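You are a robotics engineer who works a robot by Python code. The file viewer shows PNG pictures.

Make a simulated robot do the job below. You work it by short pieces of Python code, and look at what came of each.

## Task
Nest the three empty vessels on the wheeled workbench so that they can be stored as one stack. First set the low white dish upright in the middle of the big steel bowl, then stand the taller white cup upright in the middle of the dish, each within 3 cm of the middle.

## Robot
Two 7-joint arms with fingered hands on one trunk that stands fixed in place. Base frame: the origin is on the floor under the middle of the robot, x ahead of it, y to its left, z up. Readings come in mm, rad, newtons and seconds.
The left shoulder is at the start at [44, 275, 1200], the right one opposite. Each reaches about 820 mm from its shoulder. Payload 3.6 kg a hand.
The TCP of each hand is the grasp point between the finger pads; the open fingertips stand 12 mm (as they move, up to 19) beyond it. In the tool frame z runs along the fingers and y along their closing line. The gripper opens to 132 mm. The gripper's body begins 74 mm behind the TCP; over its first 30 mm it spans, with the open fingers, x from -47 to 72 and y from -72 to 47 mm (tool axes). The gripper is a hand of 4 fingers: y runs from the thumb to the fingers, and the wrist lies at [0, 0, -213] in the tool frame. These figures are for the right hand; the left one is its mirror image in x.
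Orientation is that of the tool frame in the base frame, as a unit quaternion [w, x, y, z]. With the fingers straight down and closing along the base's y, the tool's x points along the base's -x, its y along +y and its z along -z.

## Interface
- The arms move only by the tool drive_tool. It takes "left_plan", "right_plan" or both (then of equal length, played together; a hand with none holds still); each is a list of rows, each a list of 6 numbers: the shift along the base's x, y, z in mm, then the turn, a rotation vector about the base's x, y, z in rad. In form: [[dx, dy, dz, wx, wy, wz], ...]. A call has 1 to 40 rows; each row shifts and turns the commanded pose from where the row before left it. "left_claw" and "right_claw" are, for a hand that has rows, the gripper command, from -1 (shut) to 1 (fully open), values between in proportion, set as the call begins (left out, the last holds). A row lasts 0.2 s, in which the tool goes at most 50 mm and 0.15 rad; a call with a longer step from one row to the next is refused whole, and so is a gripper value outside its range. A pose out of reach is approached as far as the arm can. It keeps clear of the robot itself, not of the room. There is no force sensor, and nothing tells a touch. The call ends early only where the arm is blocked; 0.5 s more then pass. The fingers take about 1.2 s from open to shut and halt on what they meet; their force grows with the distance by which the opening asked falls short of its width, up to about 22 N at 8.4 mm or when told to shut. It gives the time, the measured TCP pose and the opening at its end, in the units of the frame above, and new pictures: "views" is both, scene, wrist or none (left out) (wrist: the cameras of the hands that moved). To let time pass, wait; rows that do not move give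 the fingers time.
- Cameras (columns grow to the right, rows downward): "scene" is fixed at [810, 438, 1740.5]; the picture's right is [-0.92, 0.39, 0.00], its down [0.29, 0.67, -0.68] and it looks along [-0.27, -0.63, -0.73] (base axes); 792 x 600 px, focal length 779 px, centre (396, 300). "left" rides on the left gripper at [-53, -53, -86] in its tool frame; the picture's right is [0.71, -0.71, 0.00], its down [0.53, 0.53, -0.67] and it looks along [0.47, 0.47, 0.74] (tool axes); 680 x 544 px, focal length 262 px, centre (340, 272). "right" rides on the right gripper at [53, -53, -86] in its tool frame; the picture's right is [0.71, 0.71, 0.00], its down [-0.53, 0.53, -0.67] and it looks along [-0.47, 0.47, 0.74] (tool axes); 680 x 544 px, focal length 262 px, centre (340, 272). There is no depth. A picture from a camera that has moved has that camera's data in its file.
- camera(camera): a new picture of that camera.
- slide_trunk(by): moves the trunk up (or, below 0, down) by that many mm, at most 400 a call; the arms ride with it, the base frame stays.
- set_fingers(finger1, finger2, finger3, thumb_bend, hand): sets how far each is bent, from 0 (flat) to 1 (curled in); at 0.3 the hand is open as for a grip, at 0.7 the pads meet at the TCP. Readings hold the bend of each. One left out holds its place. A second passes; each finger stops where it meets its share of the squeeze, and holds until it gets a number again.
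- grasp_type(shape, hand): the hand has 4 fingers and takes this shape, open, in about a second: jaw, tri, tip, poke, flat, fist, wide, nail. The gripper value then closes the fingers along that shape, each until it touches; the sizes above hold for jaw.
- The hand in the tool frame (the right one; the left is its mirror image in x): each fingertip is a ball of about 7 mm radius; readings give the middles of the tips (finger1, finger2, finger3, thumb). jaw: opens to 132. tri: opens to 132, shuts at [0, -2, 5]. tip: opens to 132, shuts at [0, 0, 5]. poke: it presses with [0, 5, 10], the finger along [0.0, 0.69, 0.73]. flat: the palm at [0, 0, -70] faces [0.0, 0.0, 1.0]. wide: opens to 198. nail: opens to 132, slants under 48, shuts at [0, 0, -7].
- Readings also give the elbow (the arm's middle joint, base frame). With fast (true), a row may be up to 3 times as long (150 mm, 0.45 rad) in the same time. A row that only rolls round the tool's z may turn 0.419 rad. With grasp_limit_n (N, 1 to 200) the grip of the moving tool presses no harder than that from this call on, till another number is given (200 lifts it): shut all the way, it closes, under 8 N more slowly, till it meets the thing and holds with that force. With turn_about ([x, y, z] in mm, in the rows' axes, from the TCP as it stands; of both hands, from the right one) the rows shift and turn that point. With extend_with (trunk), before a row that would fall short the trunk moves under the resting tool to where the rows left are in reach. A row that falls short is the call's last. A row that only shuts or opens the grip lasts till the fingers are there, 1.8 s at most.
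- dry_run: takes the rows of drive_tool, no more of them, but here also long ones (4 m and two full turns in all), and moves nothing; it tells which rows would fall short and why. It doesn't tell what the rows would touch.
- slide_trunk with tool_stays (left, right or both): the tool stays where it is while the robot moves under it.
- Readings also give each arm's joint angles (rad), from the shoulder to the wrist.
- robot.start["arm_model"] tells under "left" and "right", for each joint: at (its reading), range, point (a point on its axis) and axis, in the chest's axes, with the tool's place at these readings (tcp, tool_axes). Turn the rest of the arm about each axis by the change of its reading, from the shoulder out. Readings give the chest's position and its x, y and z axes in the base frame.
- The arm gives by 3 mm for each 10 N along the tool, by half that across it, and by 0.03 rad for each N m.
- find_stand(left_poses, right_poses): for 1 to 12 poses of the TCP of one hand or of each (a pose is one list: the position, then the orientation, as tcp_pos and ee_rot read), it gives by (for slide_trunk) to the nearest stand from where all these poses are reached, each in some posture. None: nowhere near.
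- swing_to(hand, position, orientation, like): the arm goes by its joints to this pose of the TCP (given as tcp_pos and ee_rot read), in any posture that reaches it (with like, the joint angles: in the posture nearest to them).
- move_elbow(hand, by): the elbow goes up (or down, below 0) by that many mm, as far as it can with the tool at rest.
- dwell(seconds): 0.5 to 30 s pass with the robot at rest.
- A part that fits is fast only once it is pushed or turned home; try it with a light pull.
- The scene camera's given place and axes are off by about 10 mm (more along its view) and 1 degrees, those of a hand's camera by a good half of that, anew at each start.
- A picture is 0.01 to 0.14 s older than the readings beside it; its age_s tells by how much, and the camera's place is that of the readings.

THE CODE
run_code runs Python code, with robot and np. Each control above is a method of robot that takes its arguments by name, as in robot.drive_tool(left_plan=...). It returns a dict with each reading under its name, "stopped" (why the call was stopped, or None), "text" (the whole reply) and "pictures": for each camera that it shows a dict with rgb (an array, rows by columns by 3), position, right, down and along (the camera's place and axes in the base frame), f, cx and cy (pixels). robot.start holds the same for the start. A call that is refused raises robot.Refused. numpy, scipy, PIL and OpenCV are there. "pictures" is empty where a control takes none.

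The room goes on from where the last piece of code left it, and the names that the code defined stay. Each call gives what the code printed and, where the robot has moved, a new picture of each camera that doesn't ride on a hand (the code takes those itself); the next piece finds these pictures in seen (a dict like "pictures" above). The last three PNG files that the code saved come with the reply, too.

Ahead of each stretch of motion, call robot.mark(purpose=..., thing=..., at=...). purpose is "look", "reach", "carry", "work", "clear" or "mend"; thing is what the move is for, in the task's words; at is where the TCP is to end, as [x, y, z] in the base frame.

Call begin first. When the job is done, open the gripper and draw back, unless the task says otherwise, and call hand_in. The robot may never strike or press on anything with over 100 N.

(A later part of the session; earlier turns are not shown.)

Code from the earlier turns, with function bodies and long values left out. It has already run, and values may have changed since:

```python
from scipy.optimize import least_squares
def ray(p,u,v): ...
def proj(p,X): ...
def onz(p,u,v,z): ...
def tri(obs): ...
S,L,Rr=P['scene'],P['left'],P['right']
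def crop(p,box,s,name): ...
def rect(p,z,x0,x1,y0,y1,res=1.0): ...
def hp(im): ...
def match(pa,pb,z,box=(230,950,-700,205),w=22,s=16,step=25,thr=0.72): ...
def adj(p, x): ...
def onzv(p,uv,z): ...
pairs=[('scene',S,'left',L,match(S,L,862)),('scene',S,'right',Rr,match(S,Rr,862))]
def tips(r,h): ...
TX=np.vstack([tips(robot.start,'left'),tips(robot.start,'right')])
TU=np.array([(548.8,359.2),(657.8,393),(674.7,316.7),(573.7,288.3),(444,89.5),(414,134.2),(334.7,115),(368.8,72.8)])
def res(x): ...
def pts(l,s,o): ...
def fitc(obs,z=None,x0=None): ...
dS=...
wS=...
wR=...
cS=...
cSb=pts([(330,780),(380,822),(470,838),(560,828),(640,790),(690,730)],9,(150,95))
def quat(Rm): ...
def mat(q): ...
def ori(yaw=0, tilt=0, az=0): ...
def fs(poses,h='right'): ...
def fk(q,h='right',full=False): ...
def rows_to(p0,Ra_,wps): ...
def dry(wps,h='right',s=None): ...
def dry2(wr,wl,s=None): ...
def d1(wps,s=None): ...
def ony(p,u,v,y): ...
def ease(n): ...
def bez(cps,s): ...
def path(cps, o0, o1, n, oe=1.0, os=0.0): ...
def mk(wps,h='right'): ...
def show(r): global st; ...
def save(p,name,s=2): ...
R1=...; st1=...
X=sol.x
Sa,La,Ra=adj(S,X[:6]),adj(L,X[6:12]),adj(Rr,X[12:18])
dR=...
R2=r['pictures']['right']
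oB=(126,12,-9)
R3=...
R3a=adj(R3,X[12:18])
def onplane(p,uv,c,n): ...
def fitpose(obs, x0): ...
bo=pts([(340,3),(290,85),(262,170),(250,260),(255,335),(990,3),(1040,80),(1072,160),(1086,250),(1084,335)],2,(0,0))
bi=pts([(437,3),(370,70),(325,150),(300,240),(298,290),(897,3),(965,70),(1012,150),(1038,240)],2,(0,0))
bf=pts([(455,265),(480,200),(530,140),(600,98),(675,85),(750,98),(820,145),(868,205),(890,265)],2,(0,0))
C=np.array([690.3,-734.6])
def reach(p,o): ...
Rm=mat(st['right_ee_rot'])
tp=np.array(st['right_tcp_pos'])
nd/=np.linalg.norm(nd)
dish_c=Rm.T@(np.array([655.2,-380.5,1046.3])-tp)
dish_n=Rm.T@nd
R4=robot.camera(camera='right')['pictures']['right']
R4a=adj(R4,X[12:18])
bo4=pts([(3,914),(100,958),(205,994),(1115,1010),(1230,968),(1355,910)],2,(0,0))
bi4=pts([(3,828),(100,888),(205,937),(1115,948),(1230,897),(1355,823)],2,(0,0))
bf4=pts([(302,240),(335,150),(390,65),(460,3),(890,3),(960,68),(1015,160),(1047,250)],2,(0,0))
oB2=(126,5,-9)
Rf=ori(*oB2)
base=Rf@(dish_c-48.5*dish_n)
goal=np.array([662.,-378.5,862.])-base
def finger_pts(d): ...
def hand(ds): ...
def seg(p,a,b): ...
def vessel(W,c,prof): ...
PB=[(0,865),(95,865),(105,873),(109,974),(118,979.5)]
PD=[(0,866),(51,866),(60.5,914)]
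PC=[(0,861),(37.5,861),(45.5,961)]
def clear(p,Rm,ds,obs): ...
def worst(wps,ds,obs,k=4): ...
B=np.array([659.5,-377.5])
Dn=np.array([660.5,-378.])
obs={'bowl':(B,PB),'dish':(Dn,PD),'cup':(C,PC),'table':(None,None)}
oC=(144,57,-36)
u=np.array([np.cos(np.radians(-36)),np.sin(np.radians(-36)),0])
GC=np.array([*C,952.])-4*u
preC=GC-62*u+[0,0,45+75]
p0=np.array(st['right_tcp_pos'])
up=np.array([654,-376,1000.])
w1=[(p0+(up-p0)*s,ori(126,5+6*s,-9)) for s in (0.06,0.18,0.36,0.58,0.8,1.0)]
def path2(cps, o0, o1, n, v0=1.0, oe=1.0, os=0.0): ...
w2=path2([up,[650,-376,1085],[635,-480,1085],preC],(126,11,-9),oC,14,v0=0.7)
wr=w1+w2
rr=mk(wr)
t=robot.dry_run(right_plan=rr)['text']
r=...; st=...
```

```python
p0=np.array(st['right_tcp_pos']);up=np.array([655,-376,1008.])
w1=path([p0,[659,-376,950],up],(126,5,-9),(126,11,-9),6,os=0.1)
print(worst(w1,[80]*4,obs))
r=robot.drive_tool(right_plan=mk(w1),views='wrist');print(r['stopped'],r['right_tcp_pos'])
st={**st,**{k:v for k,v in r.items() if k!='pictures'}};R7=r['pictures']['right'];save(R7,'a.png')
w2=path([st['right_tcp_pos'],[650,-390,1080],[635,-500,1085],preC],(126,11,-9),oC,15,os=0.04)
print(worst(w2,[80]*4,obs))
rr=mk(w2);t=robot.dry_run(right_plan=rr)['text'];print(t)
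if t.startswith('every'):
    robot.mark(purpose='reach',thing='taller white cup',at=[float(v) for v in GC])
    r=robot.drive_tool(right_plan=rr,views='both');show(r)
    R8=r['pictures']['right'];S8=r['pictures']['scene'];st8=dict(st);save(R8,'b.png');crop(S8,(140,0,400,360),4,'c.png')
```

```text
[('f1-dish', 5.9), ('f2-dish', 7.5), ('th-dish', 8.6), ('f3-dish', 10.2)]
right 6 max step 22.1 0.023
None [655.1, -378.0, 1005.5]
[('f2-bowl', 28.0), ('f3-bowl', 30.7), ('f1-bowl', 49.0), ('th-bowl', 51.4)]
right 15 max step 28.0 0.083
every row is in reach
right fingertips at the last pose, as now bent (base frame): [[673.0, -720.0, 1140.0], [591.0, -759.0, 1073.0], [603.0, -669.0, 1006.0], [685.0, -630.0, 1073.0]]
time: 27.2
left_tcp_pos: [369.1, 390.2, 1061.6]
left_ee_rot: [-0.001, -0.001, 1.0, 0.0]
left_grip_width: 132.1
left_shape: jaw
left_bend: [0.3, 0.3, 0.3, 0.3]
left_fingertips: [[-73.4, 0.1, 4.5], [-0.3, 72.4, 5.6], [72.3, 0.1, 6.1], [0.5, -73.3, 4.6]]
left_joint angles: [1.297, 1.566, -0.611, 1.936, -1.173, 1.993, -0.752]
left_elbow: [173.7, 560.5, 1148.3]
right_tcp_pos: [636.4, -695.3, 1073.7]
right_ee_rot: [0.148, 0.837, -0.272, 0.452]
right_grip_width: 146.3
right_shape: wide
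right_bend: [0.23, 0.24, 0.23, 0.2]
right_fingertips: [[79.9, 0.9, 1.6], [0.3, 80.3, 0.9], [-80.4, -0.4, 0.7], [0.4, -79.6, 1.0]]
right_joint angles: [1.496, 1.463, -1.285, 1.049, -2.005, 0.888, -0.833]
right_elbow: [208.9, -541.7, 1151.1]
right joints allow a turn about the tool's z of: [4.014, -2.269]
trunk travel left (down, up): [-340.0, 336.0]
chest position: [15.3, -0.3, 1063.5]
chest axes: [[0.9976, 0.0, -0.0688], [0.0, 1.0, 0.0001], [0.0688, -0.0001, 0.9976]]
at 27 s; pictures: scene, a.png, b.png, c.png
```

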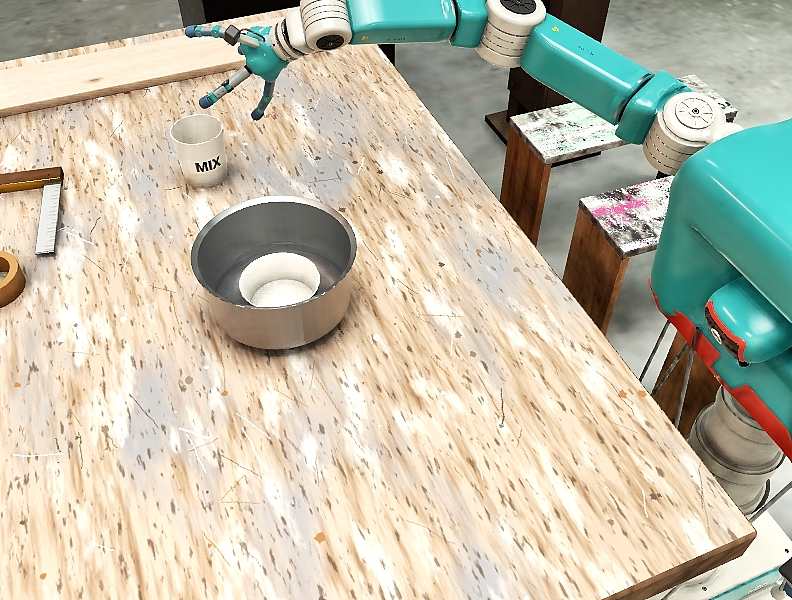

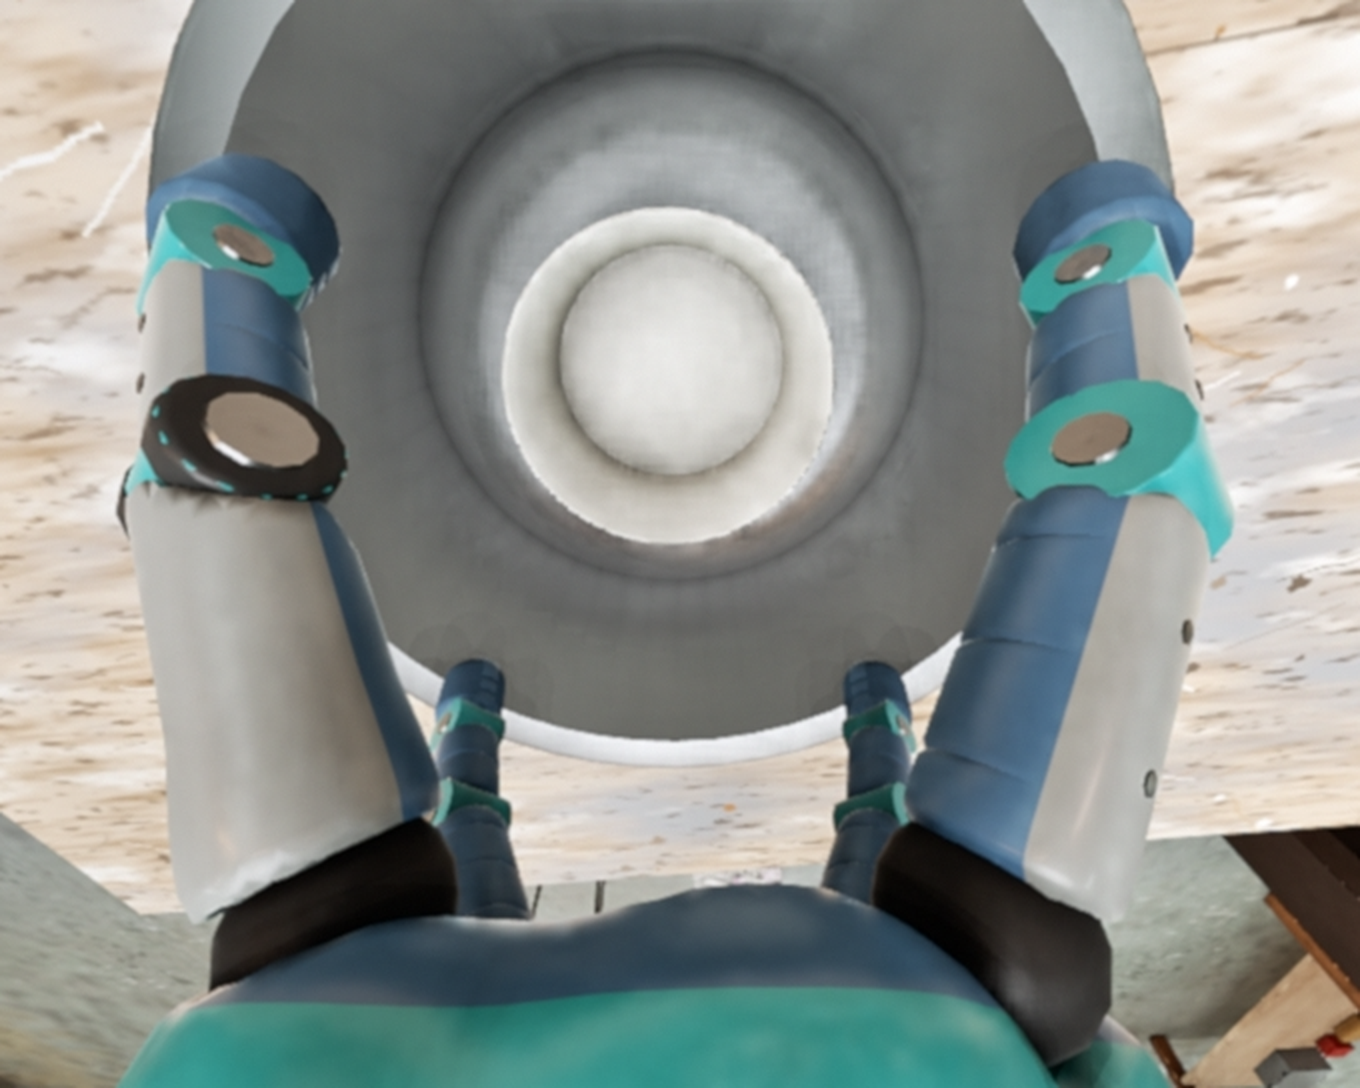

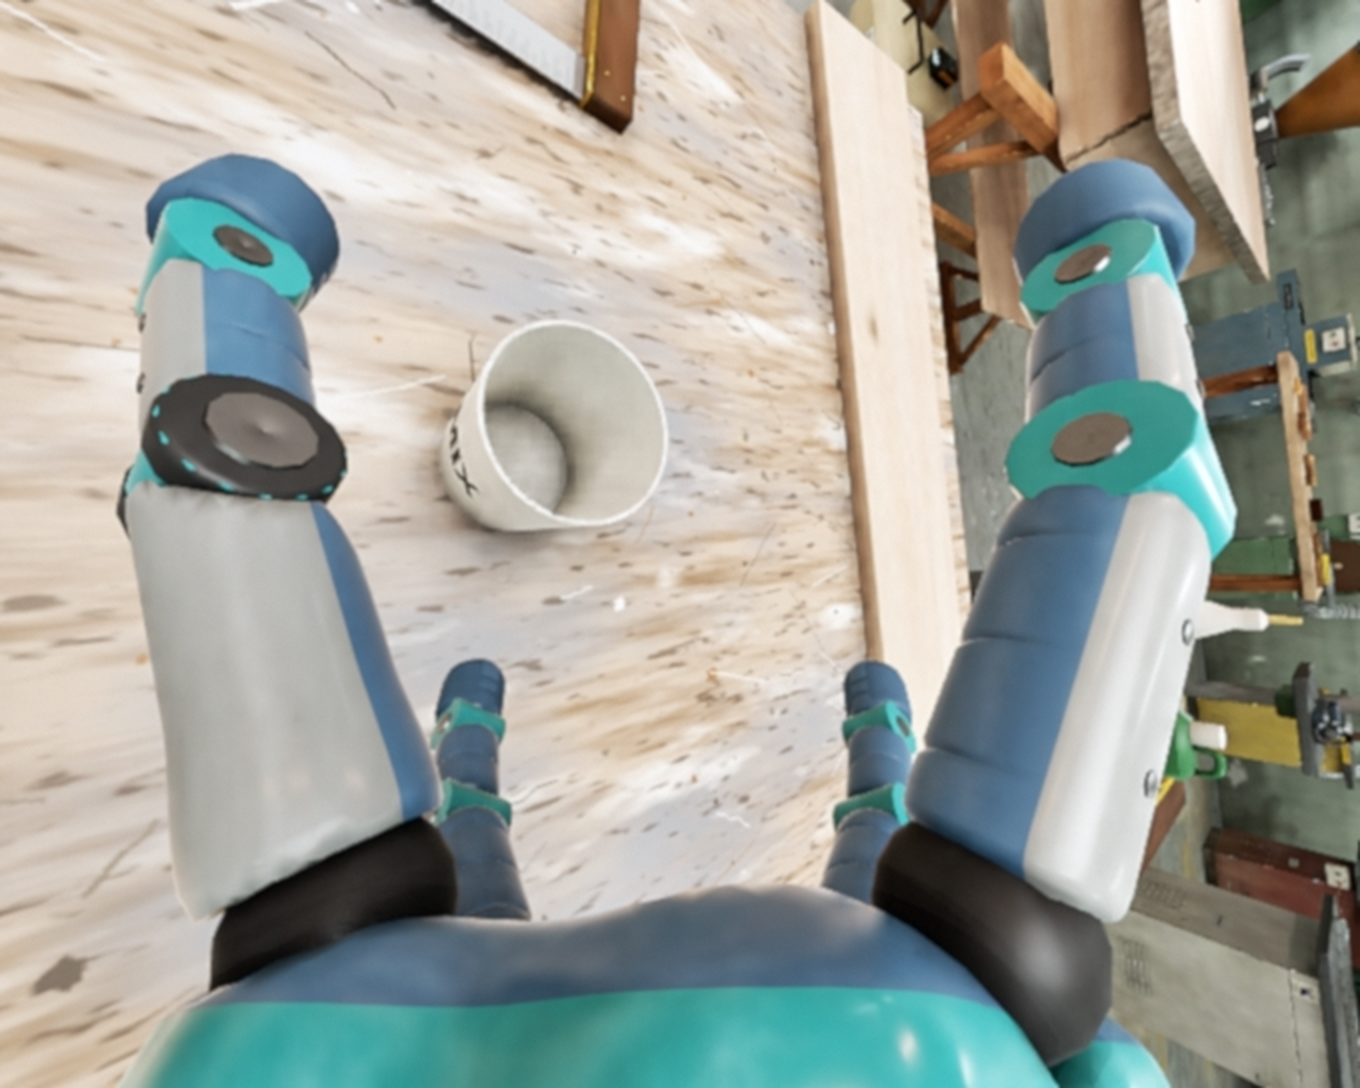

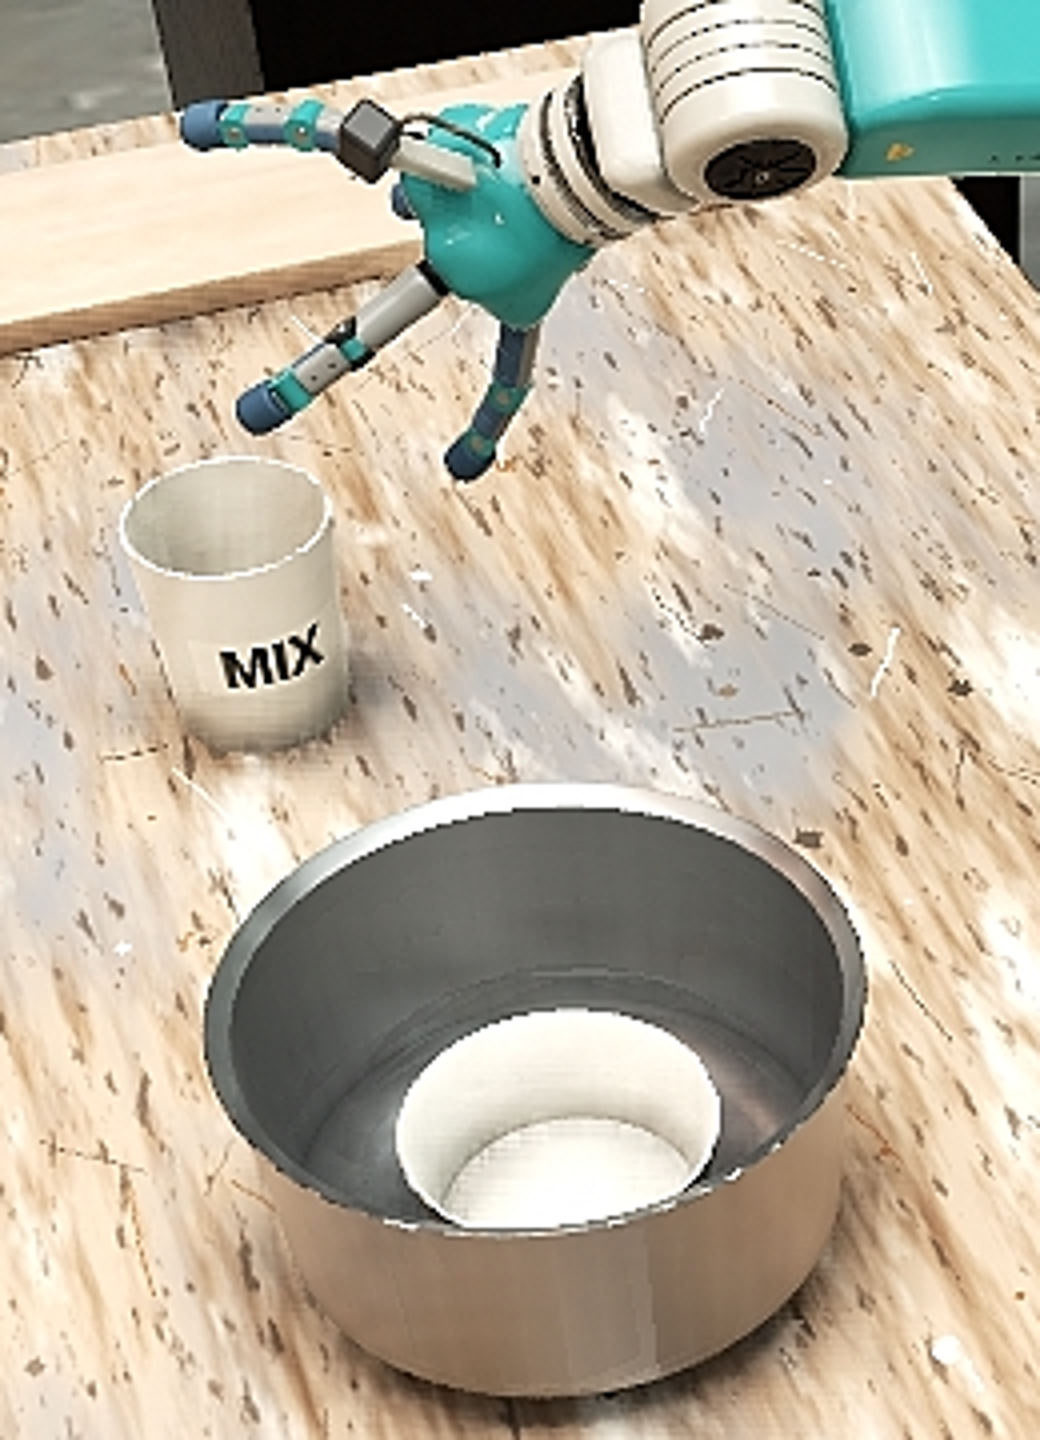

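```python
pairs=pairs[:4]
pairs.append(('scene',S,'right',R8,match(S,R8,860,box=(400,1100,-1100,-450),step=15,thr=0.7)))
pairs.append(('scene',S,'right',R3,match(S,R3,860,box=(230,950,-800,100),step=15,thr=0.7)))
pairs.append(('scene',S,'right',R2,match(S,R2,860,step=15)))
print([len(p[4]) for p in pairs])
pairs=[p for p in pairs if len(p[4])]
t8=tips(st8,'right');t1=tips(st1,'right')
TX=np.vstack([TX[:8],t8[[0,2,3]],t1])
TU=np.vstack([TU[:8],pts([(200,126),(468,461),(259,412)],4,(140,0)),pts([(98,503),(327,163),(858,420),(676,815)],5,(480,380))])
sol=least_squares(res,X,loss='soft_l1',x_scale=np.array([1,1,1,.002,.002,.002]*3+[1]))
X=sol.x;print(X.round(4));r=res(X);print(np.median(abs(r)),np.percentile(abs(r),90),r[-48:].round(1))
Sa,La,Ra=adj(S,X[:6]),adj(L,X[6:12]),adj(Rr,X[12:18]);ZT=X[18]
A=lambda p:adj(p,X[12:18])
cR=pts([(555,319),(510,334),(483,370),(477,410),(490,460),(520,500),(560,524),(600,527),(635,510),(660,475),(668,435),(655,385),(625,347),(590,325)],2,(0,0))
print('cup rim',fitc([(Sa,cS),(A(R8),cR)],x0=[690,-735,45,960]))
cRb=pts([(445,440),(445,475),(458,505),(485,527)],2,(0,0));cRf=pts([(490,406),(515,403),(545,420),(565,455),(565,490),(557,510)],2,(0,0))
print('cup base',fitc([(Sa,cSb),(A(R8),cRb)],z=ZT+1),'floor',fitc([(A(R8),cRf)],z=ZT+3))
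d7=pts([(668,206),(595,224),(535,275),(503,370),(520,455),(580,518),(668,544),(755,520),(815,455),(833,375),(808,285),(745,225)],2,(0,0))
f7=pts([(672,243),(610,262),(570,310),(561,360),(575,415),(620,462),(672,475),(725,461),(768,415),(782,358),(768,303),(728,258)],2,(0,0))
dS8=pts([(575,1008),(490,1026),(425,1070),(396,1135),(410,1190),(440,1220),(650,1022),(705,1065),(721,1115),(703,1175)],4,(140,0))
fS8=pts([(443,1205),(470,1160),(520,1128),(580,1117),(640,1130),(685,1170)],4,(140,0))
print('dish rim',fitc([(Sa,dS8),(A(R7),d7)]),'floor',fitc([(Sa,fS8),(A(R7),f7)]))
bo7=pts([(190,3),(160,90),(150,170),(1125,3),(1155,85),(1170,170),(410,692),(520,742),(600,761),(675,767),(760,760),(835,742),(925,698)],2,(0,0))
print('bowl',fitc([(A(R3),bo),(A(R4),bo4),(A(R7),bo7),(Sa,wS),(Ra,wR)]),fitc([(A(R3),bo),(A(R4),bo4),(A(R7),bo7)]),fitc([(Sa,wS),(Ra,wR)]))
print('dish at start',fitc([(Sa,dS),(A(R1),dR)]))
```

```text
[49, 290, 385, 154, 593, 129, 111]
[-2.425800e+00 -2.730000e-02 -9.394900e+00 -2.600000e-03 -4.400000e-03
 -1.230000e-02 -5.848100e+00 -5.456500e+00 -5.670400e+00 -1.100000e-02
 -3.300000e-03  1.250000e-02  9.959000e-01 -2.544000e+00  2.684300e+00
  1.100000e-03  1.700000e-03 -1.150000e-02  8.566295e+02]
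0.2666446165791143 1.467659739418574 [ 0.9 -1.2 -2.8 -2.2 -2.5  0.1  1.4 -0.8 -0.7 -0.5  0.6 -3.   2.8 -3.1
  1.9 -1.1  2.5  1.  -0.3 -1.2  1.1 -1.7  0.6  0.1  1.2  0.2 -1.3 -0.6
 -1.5 -2.5 -0.4 -0.  -0.9 -0.2 -0.4 -1.  -1.7 -1.6 -1.1 -1.6 -0.5  1.8
  0.3 -0.7  0.5  0.2  0.2 -1.6]
cup rim (array([ 696.1, -737.7,   45.7,  956.9]), np.float64(0.5))
cup base (array([ 696. , -739.4,   39.1]), np.float64(0.81)) floor (array([ 695.8, -738.4,   36.9]), np.float64(1.0))
dish rim (array([ 659.1, -376.2,   60.7,  909.8]), np.float64(1.01)) floor (array([ 659.9, -376.3,   48.7,  863.4]), np.float64(0.79))
bowl (array([ 660. , -376.2,  118.1,  976.7]), np.float64(0.79)) (array([ 660.1, -376.4,  117.8,  976.8]), np.float64(0.87)) (array([ 660. , -376. ,  118.2,  976.9]), np.float64(0.68))
dish at start (array([465. , 117. ,  60.5, 906.4]), np.float64(0.38))
at 27 s; pictures: none, as the robot has not moved
```

```python
B=np.array([660.,-376.2]);Dn=np.array([659.4,-376.2]);C=np.array([696.,-738.2])
PB=[(0,861.5),(95,861.5),(105,870),(109,971.5),(118,977)];PD=[(0,862),(51,862),(60.5,910)];PC=[(0,858),(38,858),(45.6,957)]
obs={'bowl':(B,PB),'dish':(Dn,PD)}
an=np.linspace(0,2*np.pi,48,endpoint=False)
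def cup_in_tool(th,depth=11,off=4.3):
    Rg=ori(180,th,0);tcp=np.array([-off,0,100.3-depth+5*np.cos(np.radians(th))])
    ring=np.c_[38*np.cos(an),38*np.sin(an),0*an]
    return (ring-tcp)@Rg,(np.array([0,0,0])-tcp)@Rg
for th in (59,):
  for tp in (59,55,52,50,47,44):
    for shift in (0,5,9):
      best=None
      for d3 in (90,97,104):
        ring,bc=cup_in_tool(th);Rp=ori(180,tp,0)
        W=ring@Rp.T;p=np.array([Dn[0]+shift,Dn[1],0])-Rp@bc;p[2]=864-W[:,2].min()
        w=[(p+[0,0,dz],Rp) for dz in range(0,130,3)]
        ww=worst(w,[104,52,d3,52],obs,3)
        if best is None or ww[0][1]>best[1][0][1]:best=(d3,ww)
      print(th,tp,shift,p.round(),best)
```

```text
59 59 0 [ 655. -376.  956.] (104, [('body-bowl', 0.7), ('f3-dish', 3.0), ('f3-bowl', 5.0)])
59 59 5 [ 660. -376.  956.] (104, [('f3-dish', -1.9), ('body-bowl', 0.6), ('f3-bowl', 5.0)])
59 59 9 [ 664. -376.  956.] (104, [('f3-dish', -5.8), ('body-bowl', 0.8), ('f3-bowl', 5.0)])
59 55 0 [ 662. -376.  959.] (104, [('f3-dish', 2.0), ('body-bowl', 8.9), ('f3-bowl', 12.7)])
59 55 5 [ 667. -376.  959.] (104, [('f3-dish', -3.0), ('body-bowl', 11.9), ('f3-bowl', 12.7)])
59 55 9 [ 671. -376.  959.] (90, [('f3-dish', -5.4), ('body-bowl', 14.1), ('f3-bowl', 17.8)])
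59 52 0 [ 666. -376.  960.] (104, [('f3-dish', 1.0), ('f3-bowl', 18.1), ('body-bowl', 18.4)])
59 52 5 [ 671. -376.  960.] (104, [('f3-dish', -4.0), ('f3-bowl', 18.4), ('body-bowl', 21.4)])
59 52 9 [ 675. -376.  960.] (90, [('f3-dish', -1.4), ('f3-bowl', 22.6), ('body-bowl', 23.9)])
59 50 0 [ 670. -376.  961.] (104, [('f3-dish', 0.3), ('f3-bowl', 20.7), ('body-bowl', 24.5)])
59 50 5 [ 675. -376.  961.] (90, [('f3-dish', -2.7), ('f3-bowl', 25.8), ('body-bowl', 27.7)])
59 50 9 [ 679. -376.  961.] (90, [('f3-dish', 0.9), ('f3-bowl', 25.8), ('body-bowl', 30.3)])
59 47 0 [ 674. -376.  963.] (104, [('f3-dish', -1.0), ('f3-bowl', 24.6), ('body-bowl', 33.2)])
59 47 5 [ 679. -376.  963.] (90, [('f3-dish', 1.3), ('f3-bowl', 30.4), ('body-bowl', 37.0)])
59 47 9 [ 683. -376.  963.] (90, [('f3-dish', 4.9), ('f3-bowl', 30.4), ('f2-dish', 39.0)])
59 44 0 [ 679. -376.  964.] (90, [('f3-dish', 0.2), ('f3-bowl', 35.0), ('f2-dish', 39.9)])
59 44 5 [ 684. -376.  964.] (90, [('f3-dish', 5.0), ('f3-bowl', 35.0), ('f2-dish', 39.8)])
59 44 9 [ 688. -376.  964.] (90, [('f3-dish', 8.7), ('f3-bowl', 35.0), ('f2-bowl', 38.0)])
at 27 s; pictures: none, as the robot has not moved
```

```python
r=robot.slide_trunk(by=-80);show(r)
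R9=robot.camera(camera='right')['pictures']['right'];st9=dict(st);save(R9,'a.png')
S9=robot.camera(camera='scene')['pictures']['scene'];crop(S9,(140,30,340,210),5,'b.png')
print(proj(Sa,tips(st,'right')))
```

```text
time: 28.7
left_tcp_pos: [369.0, 389.7, 982.3]
left_ee_rot: [-0.001, -0.001, 1.0, 0.0]
left_grip_width: 132.1
left_shape: jaw
left_bend: [0.3, 0.3, 0.3, 0.3]
left_fingertips: [[-73.4, 0.1, 4.5], [-0.3, 72.4, 5.6], [72.3, 0.1, 6.1], [0.5, -73.3, 4.6]]
left_joint angles: [1.271, 1.597, -0.499, 1.974, -1.148, 2.011, -0.726]
left_elbow: [180.0, 563.8, 1063.8]
right_tcp_pos: [637.3, -695.1, 995.6]
right_ee_rot: [0.146, 0.837, -0.27, 0.453]
right_grip_width: 146.3
right_shape: wide
right_bend: [0.23, 0.24, 0.23, 0.2]
right_fingertips: [[79.9, 0.9, 1.6], [0.3, 80.3, 0.9], [-80.4, -0.4, 0.7], [0.4, -79.6, 1.0]]
right_joint angles: [1.337, 1.492, -0.937, 1.121, -2.114, 0.986, -0.86]
right_elbow: [212.7, -553.2, 1043.3]
trunk travel left (down, up): [-260.0, 416.0]
chest position: [27.2, -0.7, 983.2]
chest axes: [[0.9918, 0.0, -0.1279], [0.0, 1.0, -0.0001], [0.1279, 0.0001, 0.9918]]
[[200.86225724  77.30523515]
 [249.09984873  90.49783673]
 [261.86909528 152.69184559]
 [213.90873805 143.32330119]]
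at 29 s; pictures: scene, a.png, b.png
```

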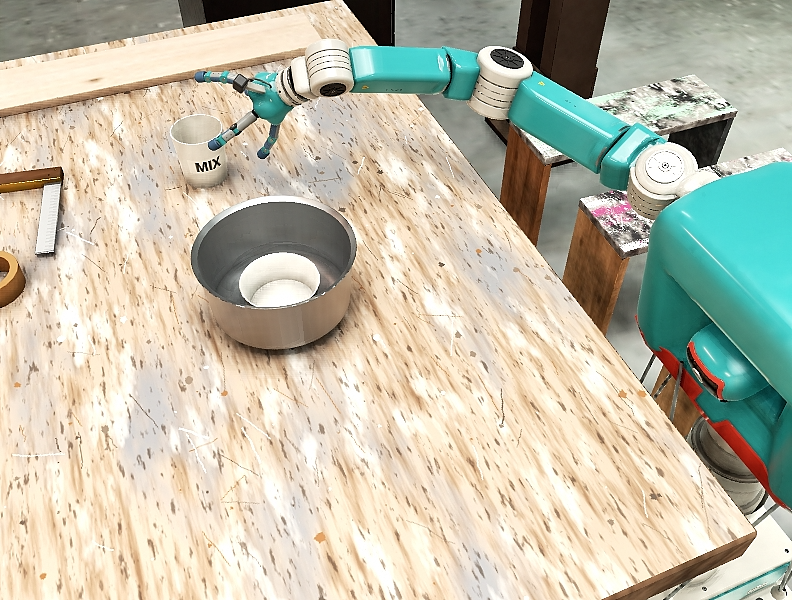

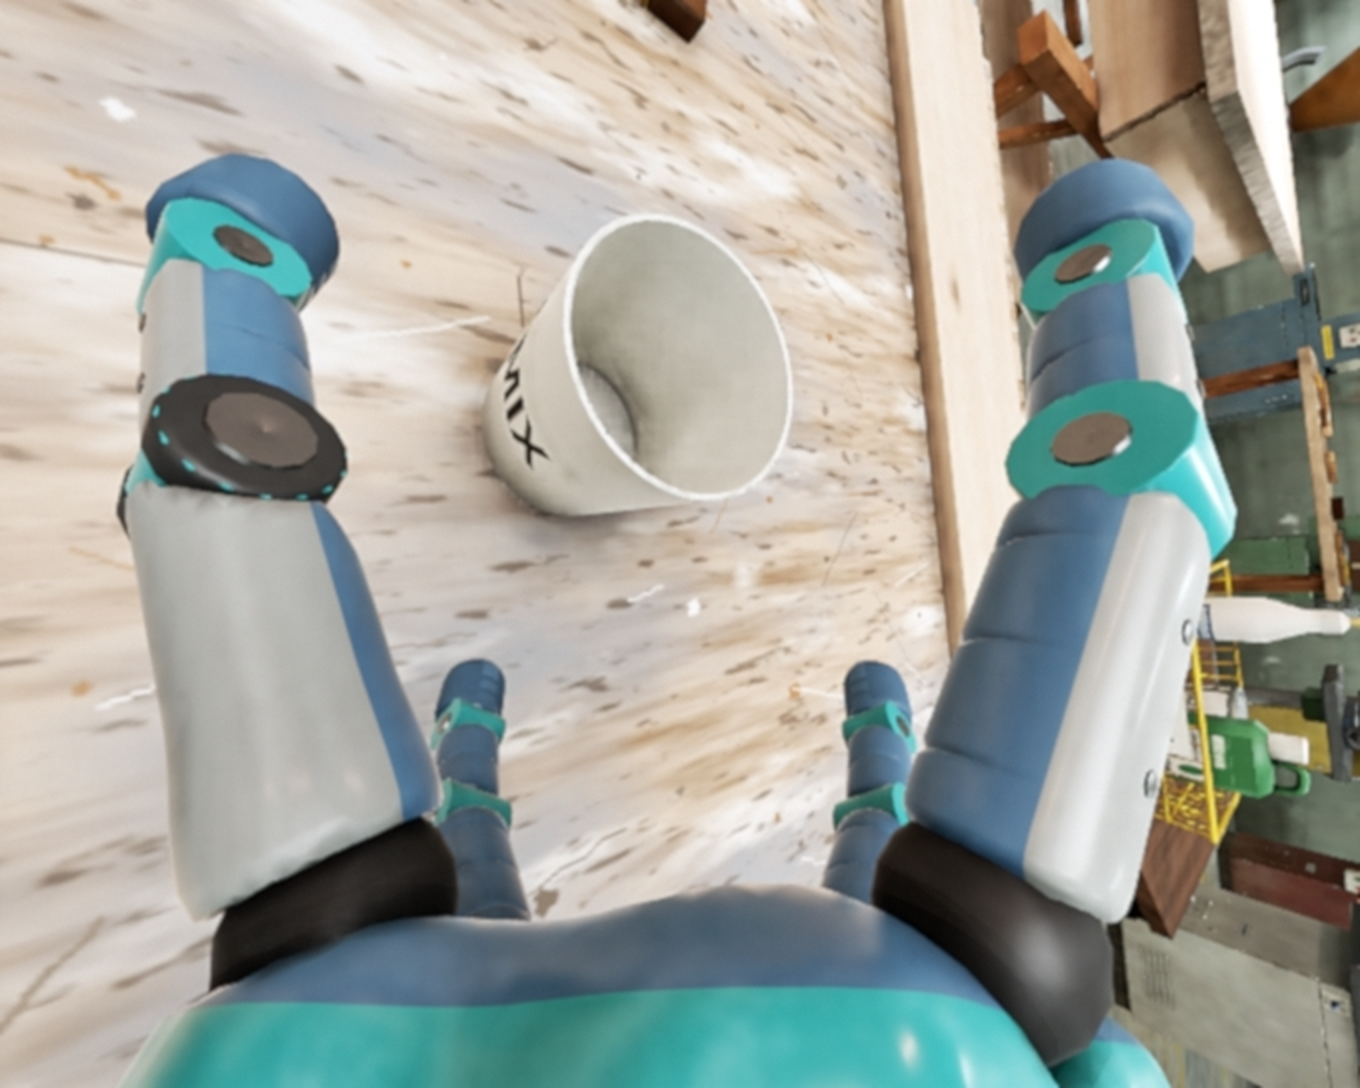

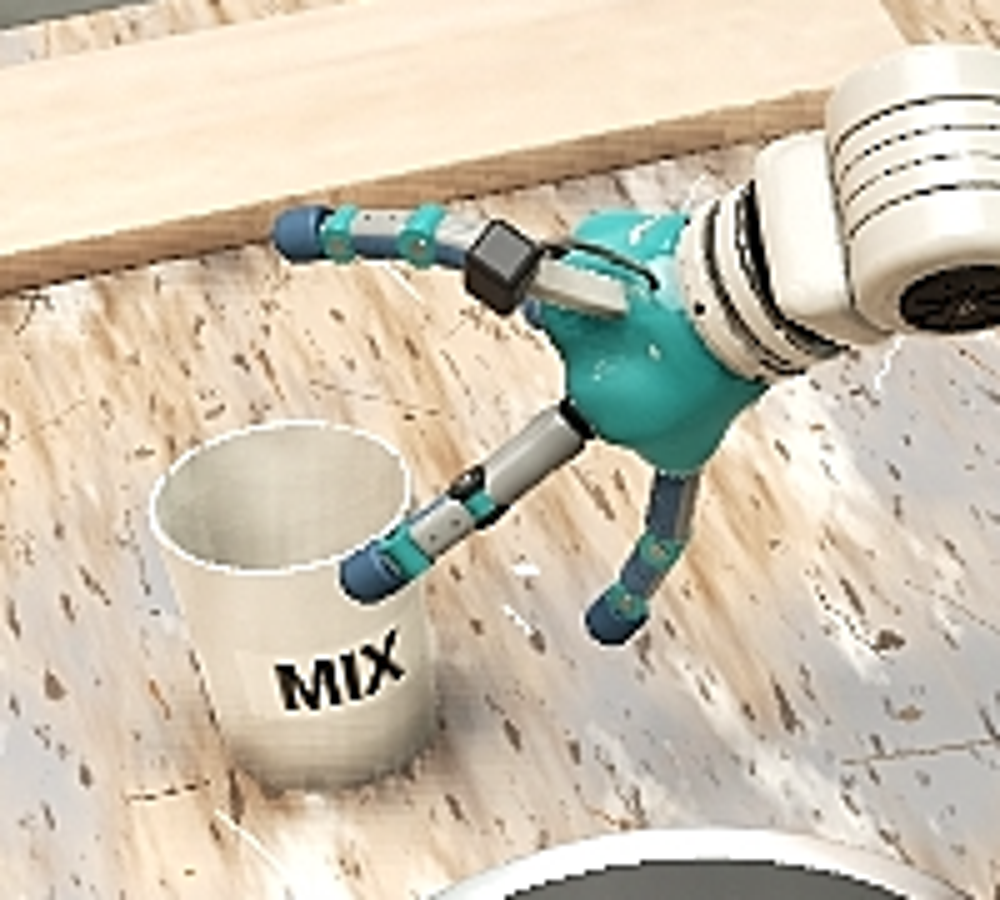

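```python
cR9=pts([(650,214),(610,225),(578,258),(563,310),(572,375),(600,437),(645,480),(700,500),(745,490),(778,452),(793,390),(782,325),(748,265),(700,226)],2,(0,0))
print('cup rim',fitc([(Sa,cS),(A(R8),cR),(A(R9),cR9)],x0=[690,-735,45,960]),fitc([(A(R8),cR),(A(R9),cR9)],x0=[690,-735,45,960]),fitc([(R8,cR),(R9,cR9)],x0=[690,-735,45,960]))
m=match(A(R8),A(R9),857,box=(450,1000,-1000,-500),step=15)
Z=np.array([tri([(A(R8),*a),(A(R9),*b)])[0] for a,b in m]);print(len(m),np.percentile(Z[:,2],[25,50,75]))
m=match(Sa,A(R9),857,box=(450,1000,-1000,-500),step=15)
Z=np.array([tri([(Sa,*a),(A(R9),*b)])[0] for a,b in m]);print(len(m),np.percentile(Z[:,2],[25,50,75]))
cb9=pts([(484,420),(490,455),(510,488),(540,510),(565,517)],2,(0,0))
print(fitc([(Sa,cSb),(A(R8),cRb),(A(R9),cb9)],z=858))
cp=np.array(st['chest position']);ca=np.array(st['chest axes']).T
sh=cp+ca@fk(st['right_joint angles'],full=True)[2][1];print('shoulder',sh,np.degrees(np.arctan2(*(C-sh[:2])[::-1])))
pf=cp+ca@fk(st['right_joint angles'])[0];print(pf,st['right_tcp_pos'])
for th in (55,56,57,58,59,60):
    g=np.array([*C,949.])-4.3*u;o=ori(144,th,-36)
    print(th,np.linalg.norm(g-213*o[:,2]-sh).round(1),d1([(g,o)]),clear(g,o,[104]*4,{'t':(None,None)})['f3-t']+3)
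```

```text
cup rim (array([ 696.5, -737.9,   45.7,  957.3]), np.float64(0.93)) (array([ 694.6, -734.6,   44.1,  962.5]), np.float64(0.65)) (array([ 692.3, -732.4,   44.2,  963.8]), np.float64(0.66))
313 [862.35056954 862.85333034 863.42349438]
286 [855.13261062 856.92040113 857.70086513]
(array([ 696.2, -739.3,   39.1]), np.float64(0.81))
shoulder [  67.32010753 -278.6947078   994.43450497] -36.1632570064341
[ 635.70790694 -695.02638279  996.74240004] [637.3, -695.1, 995.6]
55 604.8 every row is in reach 7.558986811912632
56 602.3 every row is in reach 6.286371813278379
57 599.9 every row is in reach 5.037124528931372
58 597.6 every row is in reach 3.8116254916961907
59 595.3 every row is in reach 2.6102480004512927
60 593.1 every row is in reach 1.4333580064184162
at 29 s; pictures: scene
```

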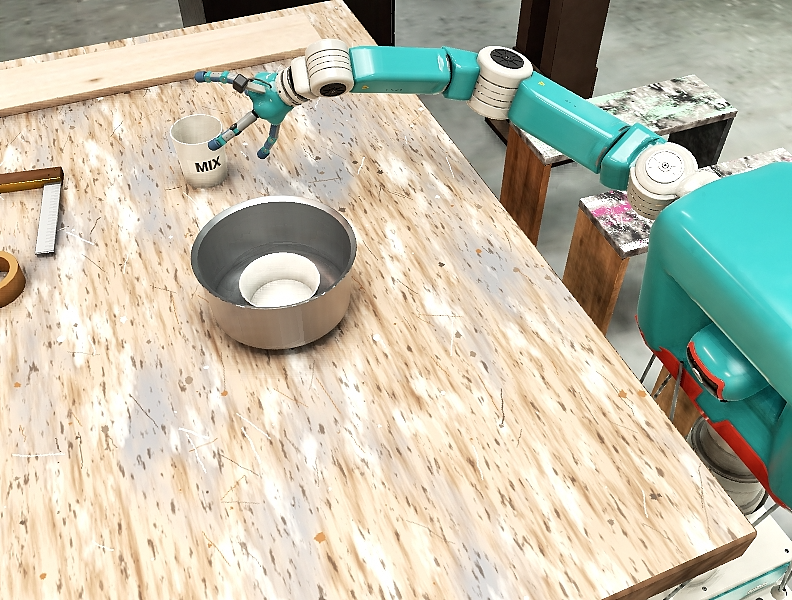

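```python
C=np.array([696.,-737.4]);oC2=(144,58,-36)
GC=np.array([*C,949.])-6*u
p0=np.array(st['right_tcp_pos'])
wr=path([p0,GC-25*u+[0,0,8],GC],oC,oC2,7)
print(worst(wr,[92]*4,{'cup':(C,PC),'t':(None,None)}))
r=robot.drive_tool(right_plan=mk(wr),right_claw=0.72,views='both');show(r)
R10=r['pictures']['right'];S10=r['pictures']['scene'];st10=dict(st);save(R10,'a.png');crop(S10,(130,50,330,230),5,'b.png')
print(tips(st,'right').round(1),proj(Sa,tips(st,'right')))
```

```text
[('f3-t', 6.0), ('f3-cup', 12.8), ('f2-cup', 30.5), ('th-cup', 30.5)]
right 7 max step 13.9 0.006
time: 30.6
left_tcp_pos: [369.2, 390.1, 980.1]
left_ee_rot: [-0.001, -0.001, 1.0, 0.0]
left_grip_width: 132.1
left_shape: jaw
left_bend: [0.3, 0.3, 0.3, 0.3]
left_fingertips: [[-73.4, 0.1, 4.5], [-0.3, 72.4, 5.6], [72.3, 0.1, 6.1], [0.5, -73.3, 4.6]]
left_joint angles: [1.271, 1.597, -0.501, 1.976, -1.148, 2.011, -0.726]
left_elbow: [180.0, 563.8, 1063.8]
right_tcp_pos: [692.9, -733.1, 946.1]
right_ee_rot: [0.153, 0.831, -0.273, 0.46]
right_grip_width: 170.0
right_shape: wide
right_bend: [0.12, 0.12, 0.11, 0.06]
right_fingertips: [[91.8, -0.3, -6.8], [0.1, 91.4, -7.1], [-92.0, 0.2, -7.3], [0.3, -92.7, -8.3]]
right_joint angles: [1.424, 1.18, -0.948, 0.513, -2.072, 0.759, -1.178]
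right_elbow: [290.6, -494.8, 1019.3]
right joints allow a turn about the tool's z of: [4.363, -1.745]
trunk travel left (down, up): [-260.0, 416.0]
chest position: [27.6, -0.8, 983.1]
chest axes: [[0.9917, 0.0, -0.1285], [0.0, 1.0, 0.0], [0.1285, 0.0, 0.9917]]
[[ 727.7 -758.1 1027.5]
 [ 633.8 -803.   950.2]
 [ 648.5 -700.8  872. ]
 [ 742.5 -654.5  950.5]] [[167.45588637  91.23679287]
 [223.36068329 105.2901972 ]
 [236.00874343 174.20818114]
 [180.70313103 165.80331673]]
at 31 s; pictures: scene, a.png, b.png
```

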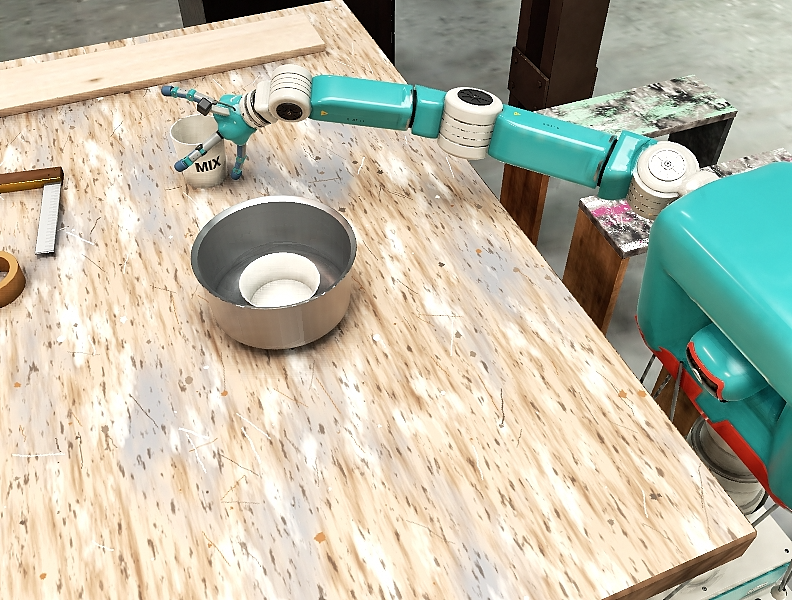

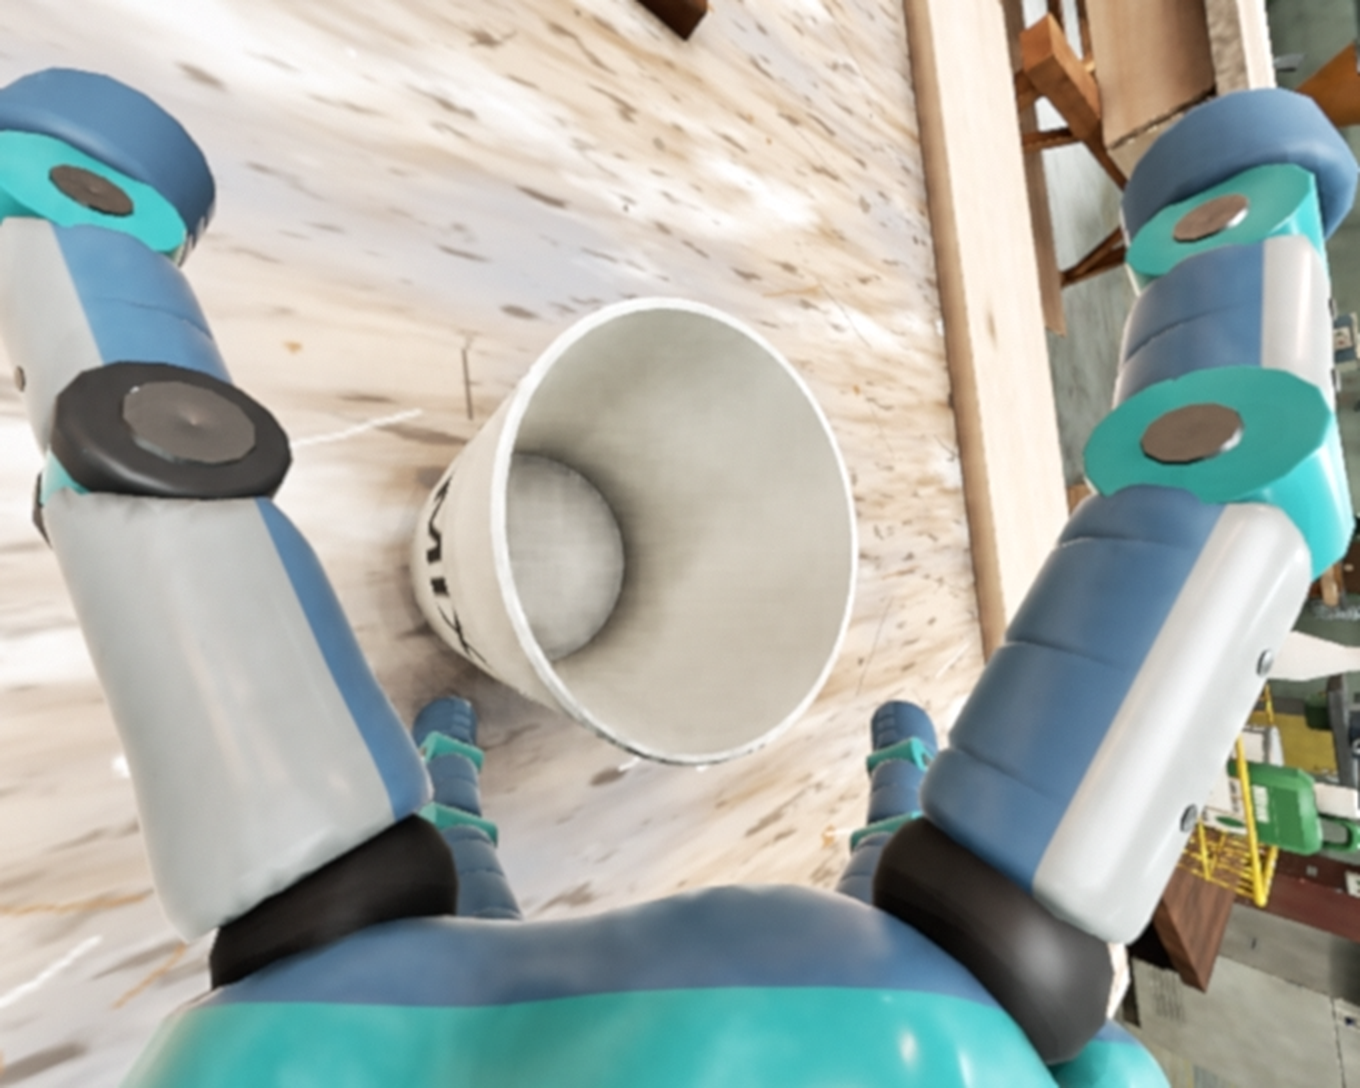

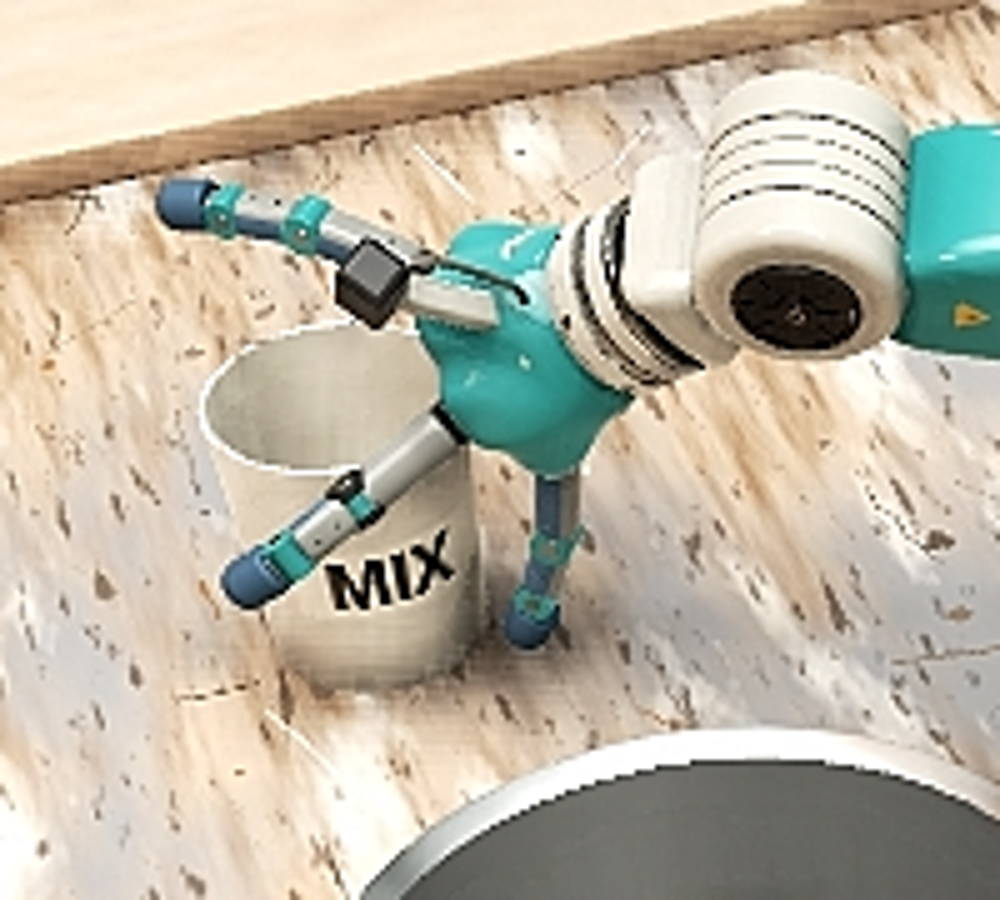

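```python
cR10=pts([(660,297),(600,312),(545,355),(505,420),(490,500),(497,585),(530,665),(590,730),(660,761),(710,764),(770,742),(820,690),(850,620),(858,540),(846,460),(815,385),(770,335),(715,306)],2,(0,0))
for z in (955,957,959,961,963):print(z,fitc([(A(R10),cR10)],z=z))
print(fitc([(Sa,cS),(A(R8),cR),(A(R9),cR9),(A(R10),cR10)],x0=[690,-735,45,960]),fitc([(A(R8),cR),(A(R9),cR9),(A(R10),cR10)],x0=[690,-735,45,960]))
f10=pts([(515,452),(560,461),(600,492),(622,540),(622,585),(598,632),(560,659)],2,(0,0))
print(fitc([(A(R10),f10)],z=861))
Rm=mat(st['right_ee_rot']);print(np.array(st['right_tcp_pos'])+Rm@[0,0,6.5],Rm[:,1])
```

```text
955 (array([ 696.6, -739. ,   47.5]), np.float64(0.61))
957 (array([ 696.4, -737.2,   46.3]), np.float64(0.59))
959 (array([ 696.3, -735.3,   45.2]), np.float64(0.58))
961 (array([ 696.1, -733.5,   44. ]), np.float64(0.56))
963 (array([ 696. , -731.6,   42.8]), np.float64(0.55))
(array([ 696.4, -737.2,   45.7,  957.7]), np.float64(0.93)) (array([ 696. , -736.3,   45.1,  959.1]), np.float64(0.95))
(array([ 696. , -734.8,   36.8]), np.float64(0.07))
[ 697.32594483 -736.38507378  942.65481457] [-0.59442715 -0.80414339  0.00312569]
at 31 s; pictures: none, as the robot has not moved
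```

```python
r=robot.set_fingers(finger2=0.7,thumb_bend=0.7,hand='right');show(r)
R11=robot.camera(camera='right')['pictures']['right'];st11=dict(st);save(R11,'a.png')
S11=robot.camera(camera='scene')['pictures']['scene'];crop(S11,(130,50,330,230),5,'b.png')
print(tips(st,'right').round(1))
```

```text
time: 31.9
left_tcp_pos: [369.1, 390.0, 980.1]
left_ee_rot: [-0.001, -0.001, 1.0, 0.0]
left_grip_width: 132.1
left_shape: jaw
left_bend: [0.3, 0.3, 0.3, 0.3]
left_fingertips: [[-73.4, 0.1, 4.5], [-0.3, 72.4, 5.6], [72.3, 0.1, 6.1], [0.5, -73.3, 4.6]]
left_joint angles: [1.271, 1.597, -0.501, 1.974, -1.148, 2.011, -0.726]
left_elbow: [180.0, 563.8, 1063.8]
right_tcp_pos: [693.0, -734.4, 947.3]
right_ee_rot: [0.154, 0.831, -0.273, 0.46]
right_grip_width: 91.0
right_shape: fingers
right_bend: [0.12, 0.33, 0.11, 0.31]
right_fingertips: [[91.8, -0.3, -6.8], [-0.1, 67.9, 6.2], [-92.0, 0.2, -7.3], [-0.4, -51.4, 12.1]]
right_joint angles: [1.424, 1.182, -0.948, 0.515, -2.073, 0.759, -1.178]
right_elbow: [292.4, -498.2, 1020.5]
trunk travel left (down, up): [-260.0, 416.0]
chest position: [27.5, -0.8, 983.1]
chest axes: [[0.9917, 0.0, -0.1284], [0.0, 1.0, 0.0], [0.1284, 0.0, 0.9917]]
[[ 727.8 -759.3 1028.8]
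 [ 656.8 -792.1  944.3]
 [ 648.5 -702.2  873.1]
 [ 731.7 -699.1  940.3]]
at 32 s; pictures: scene, a.png, b.png
```

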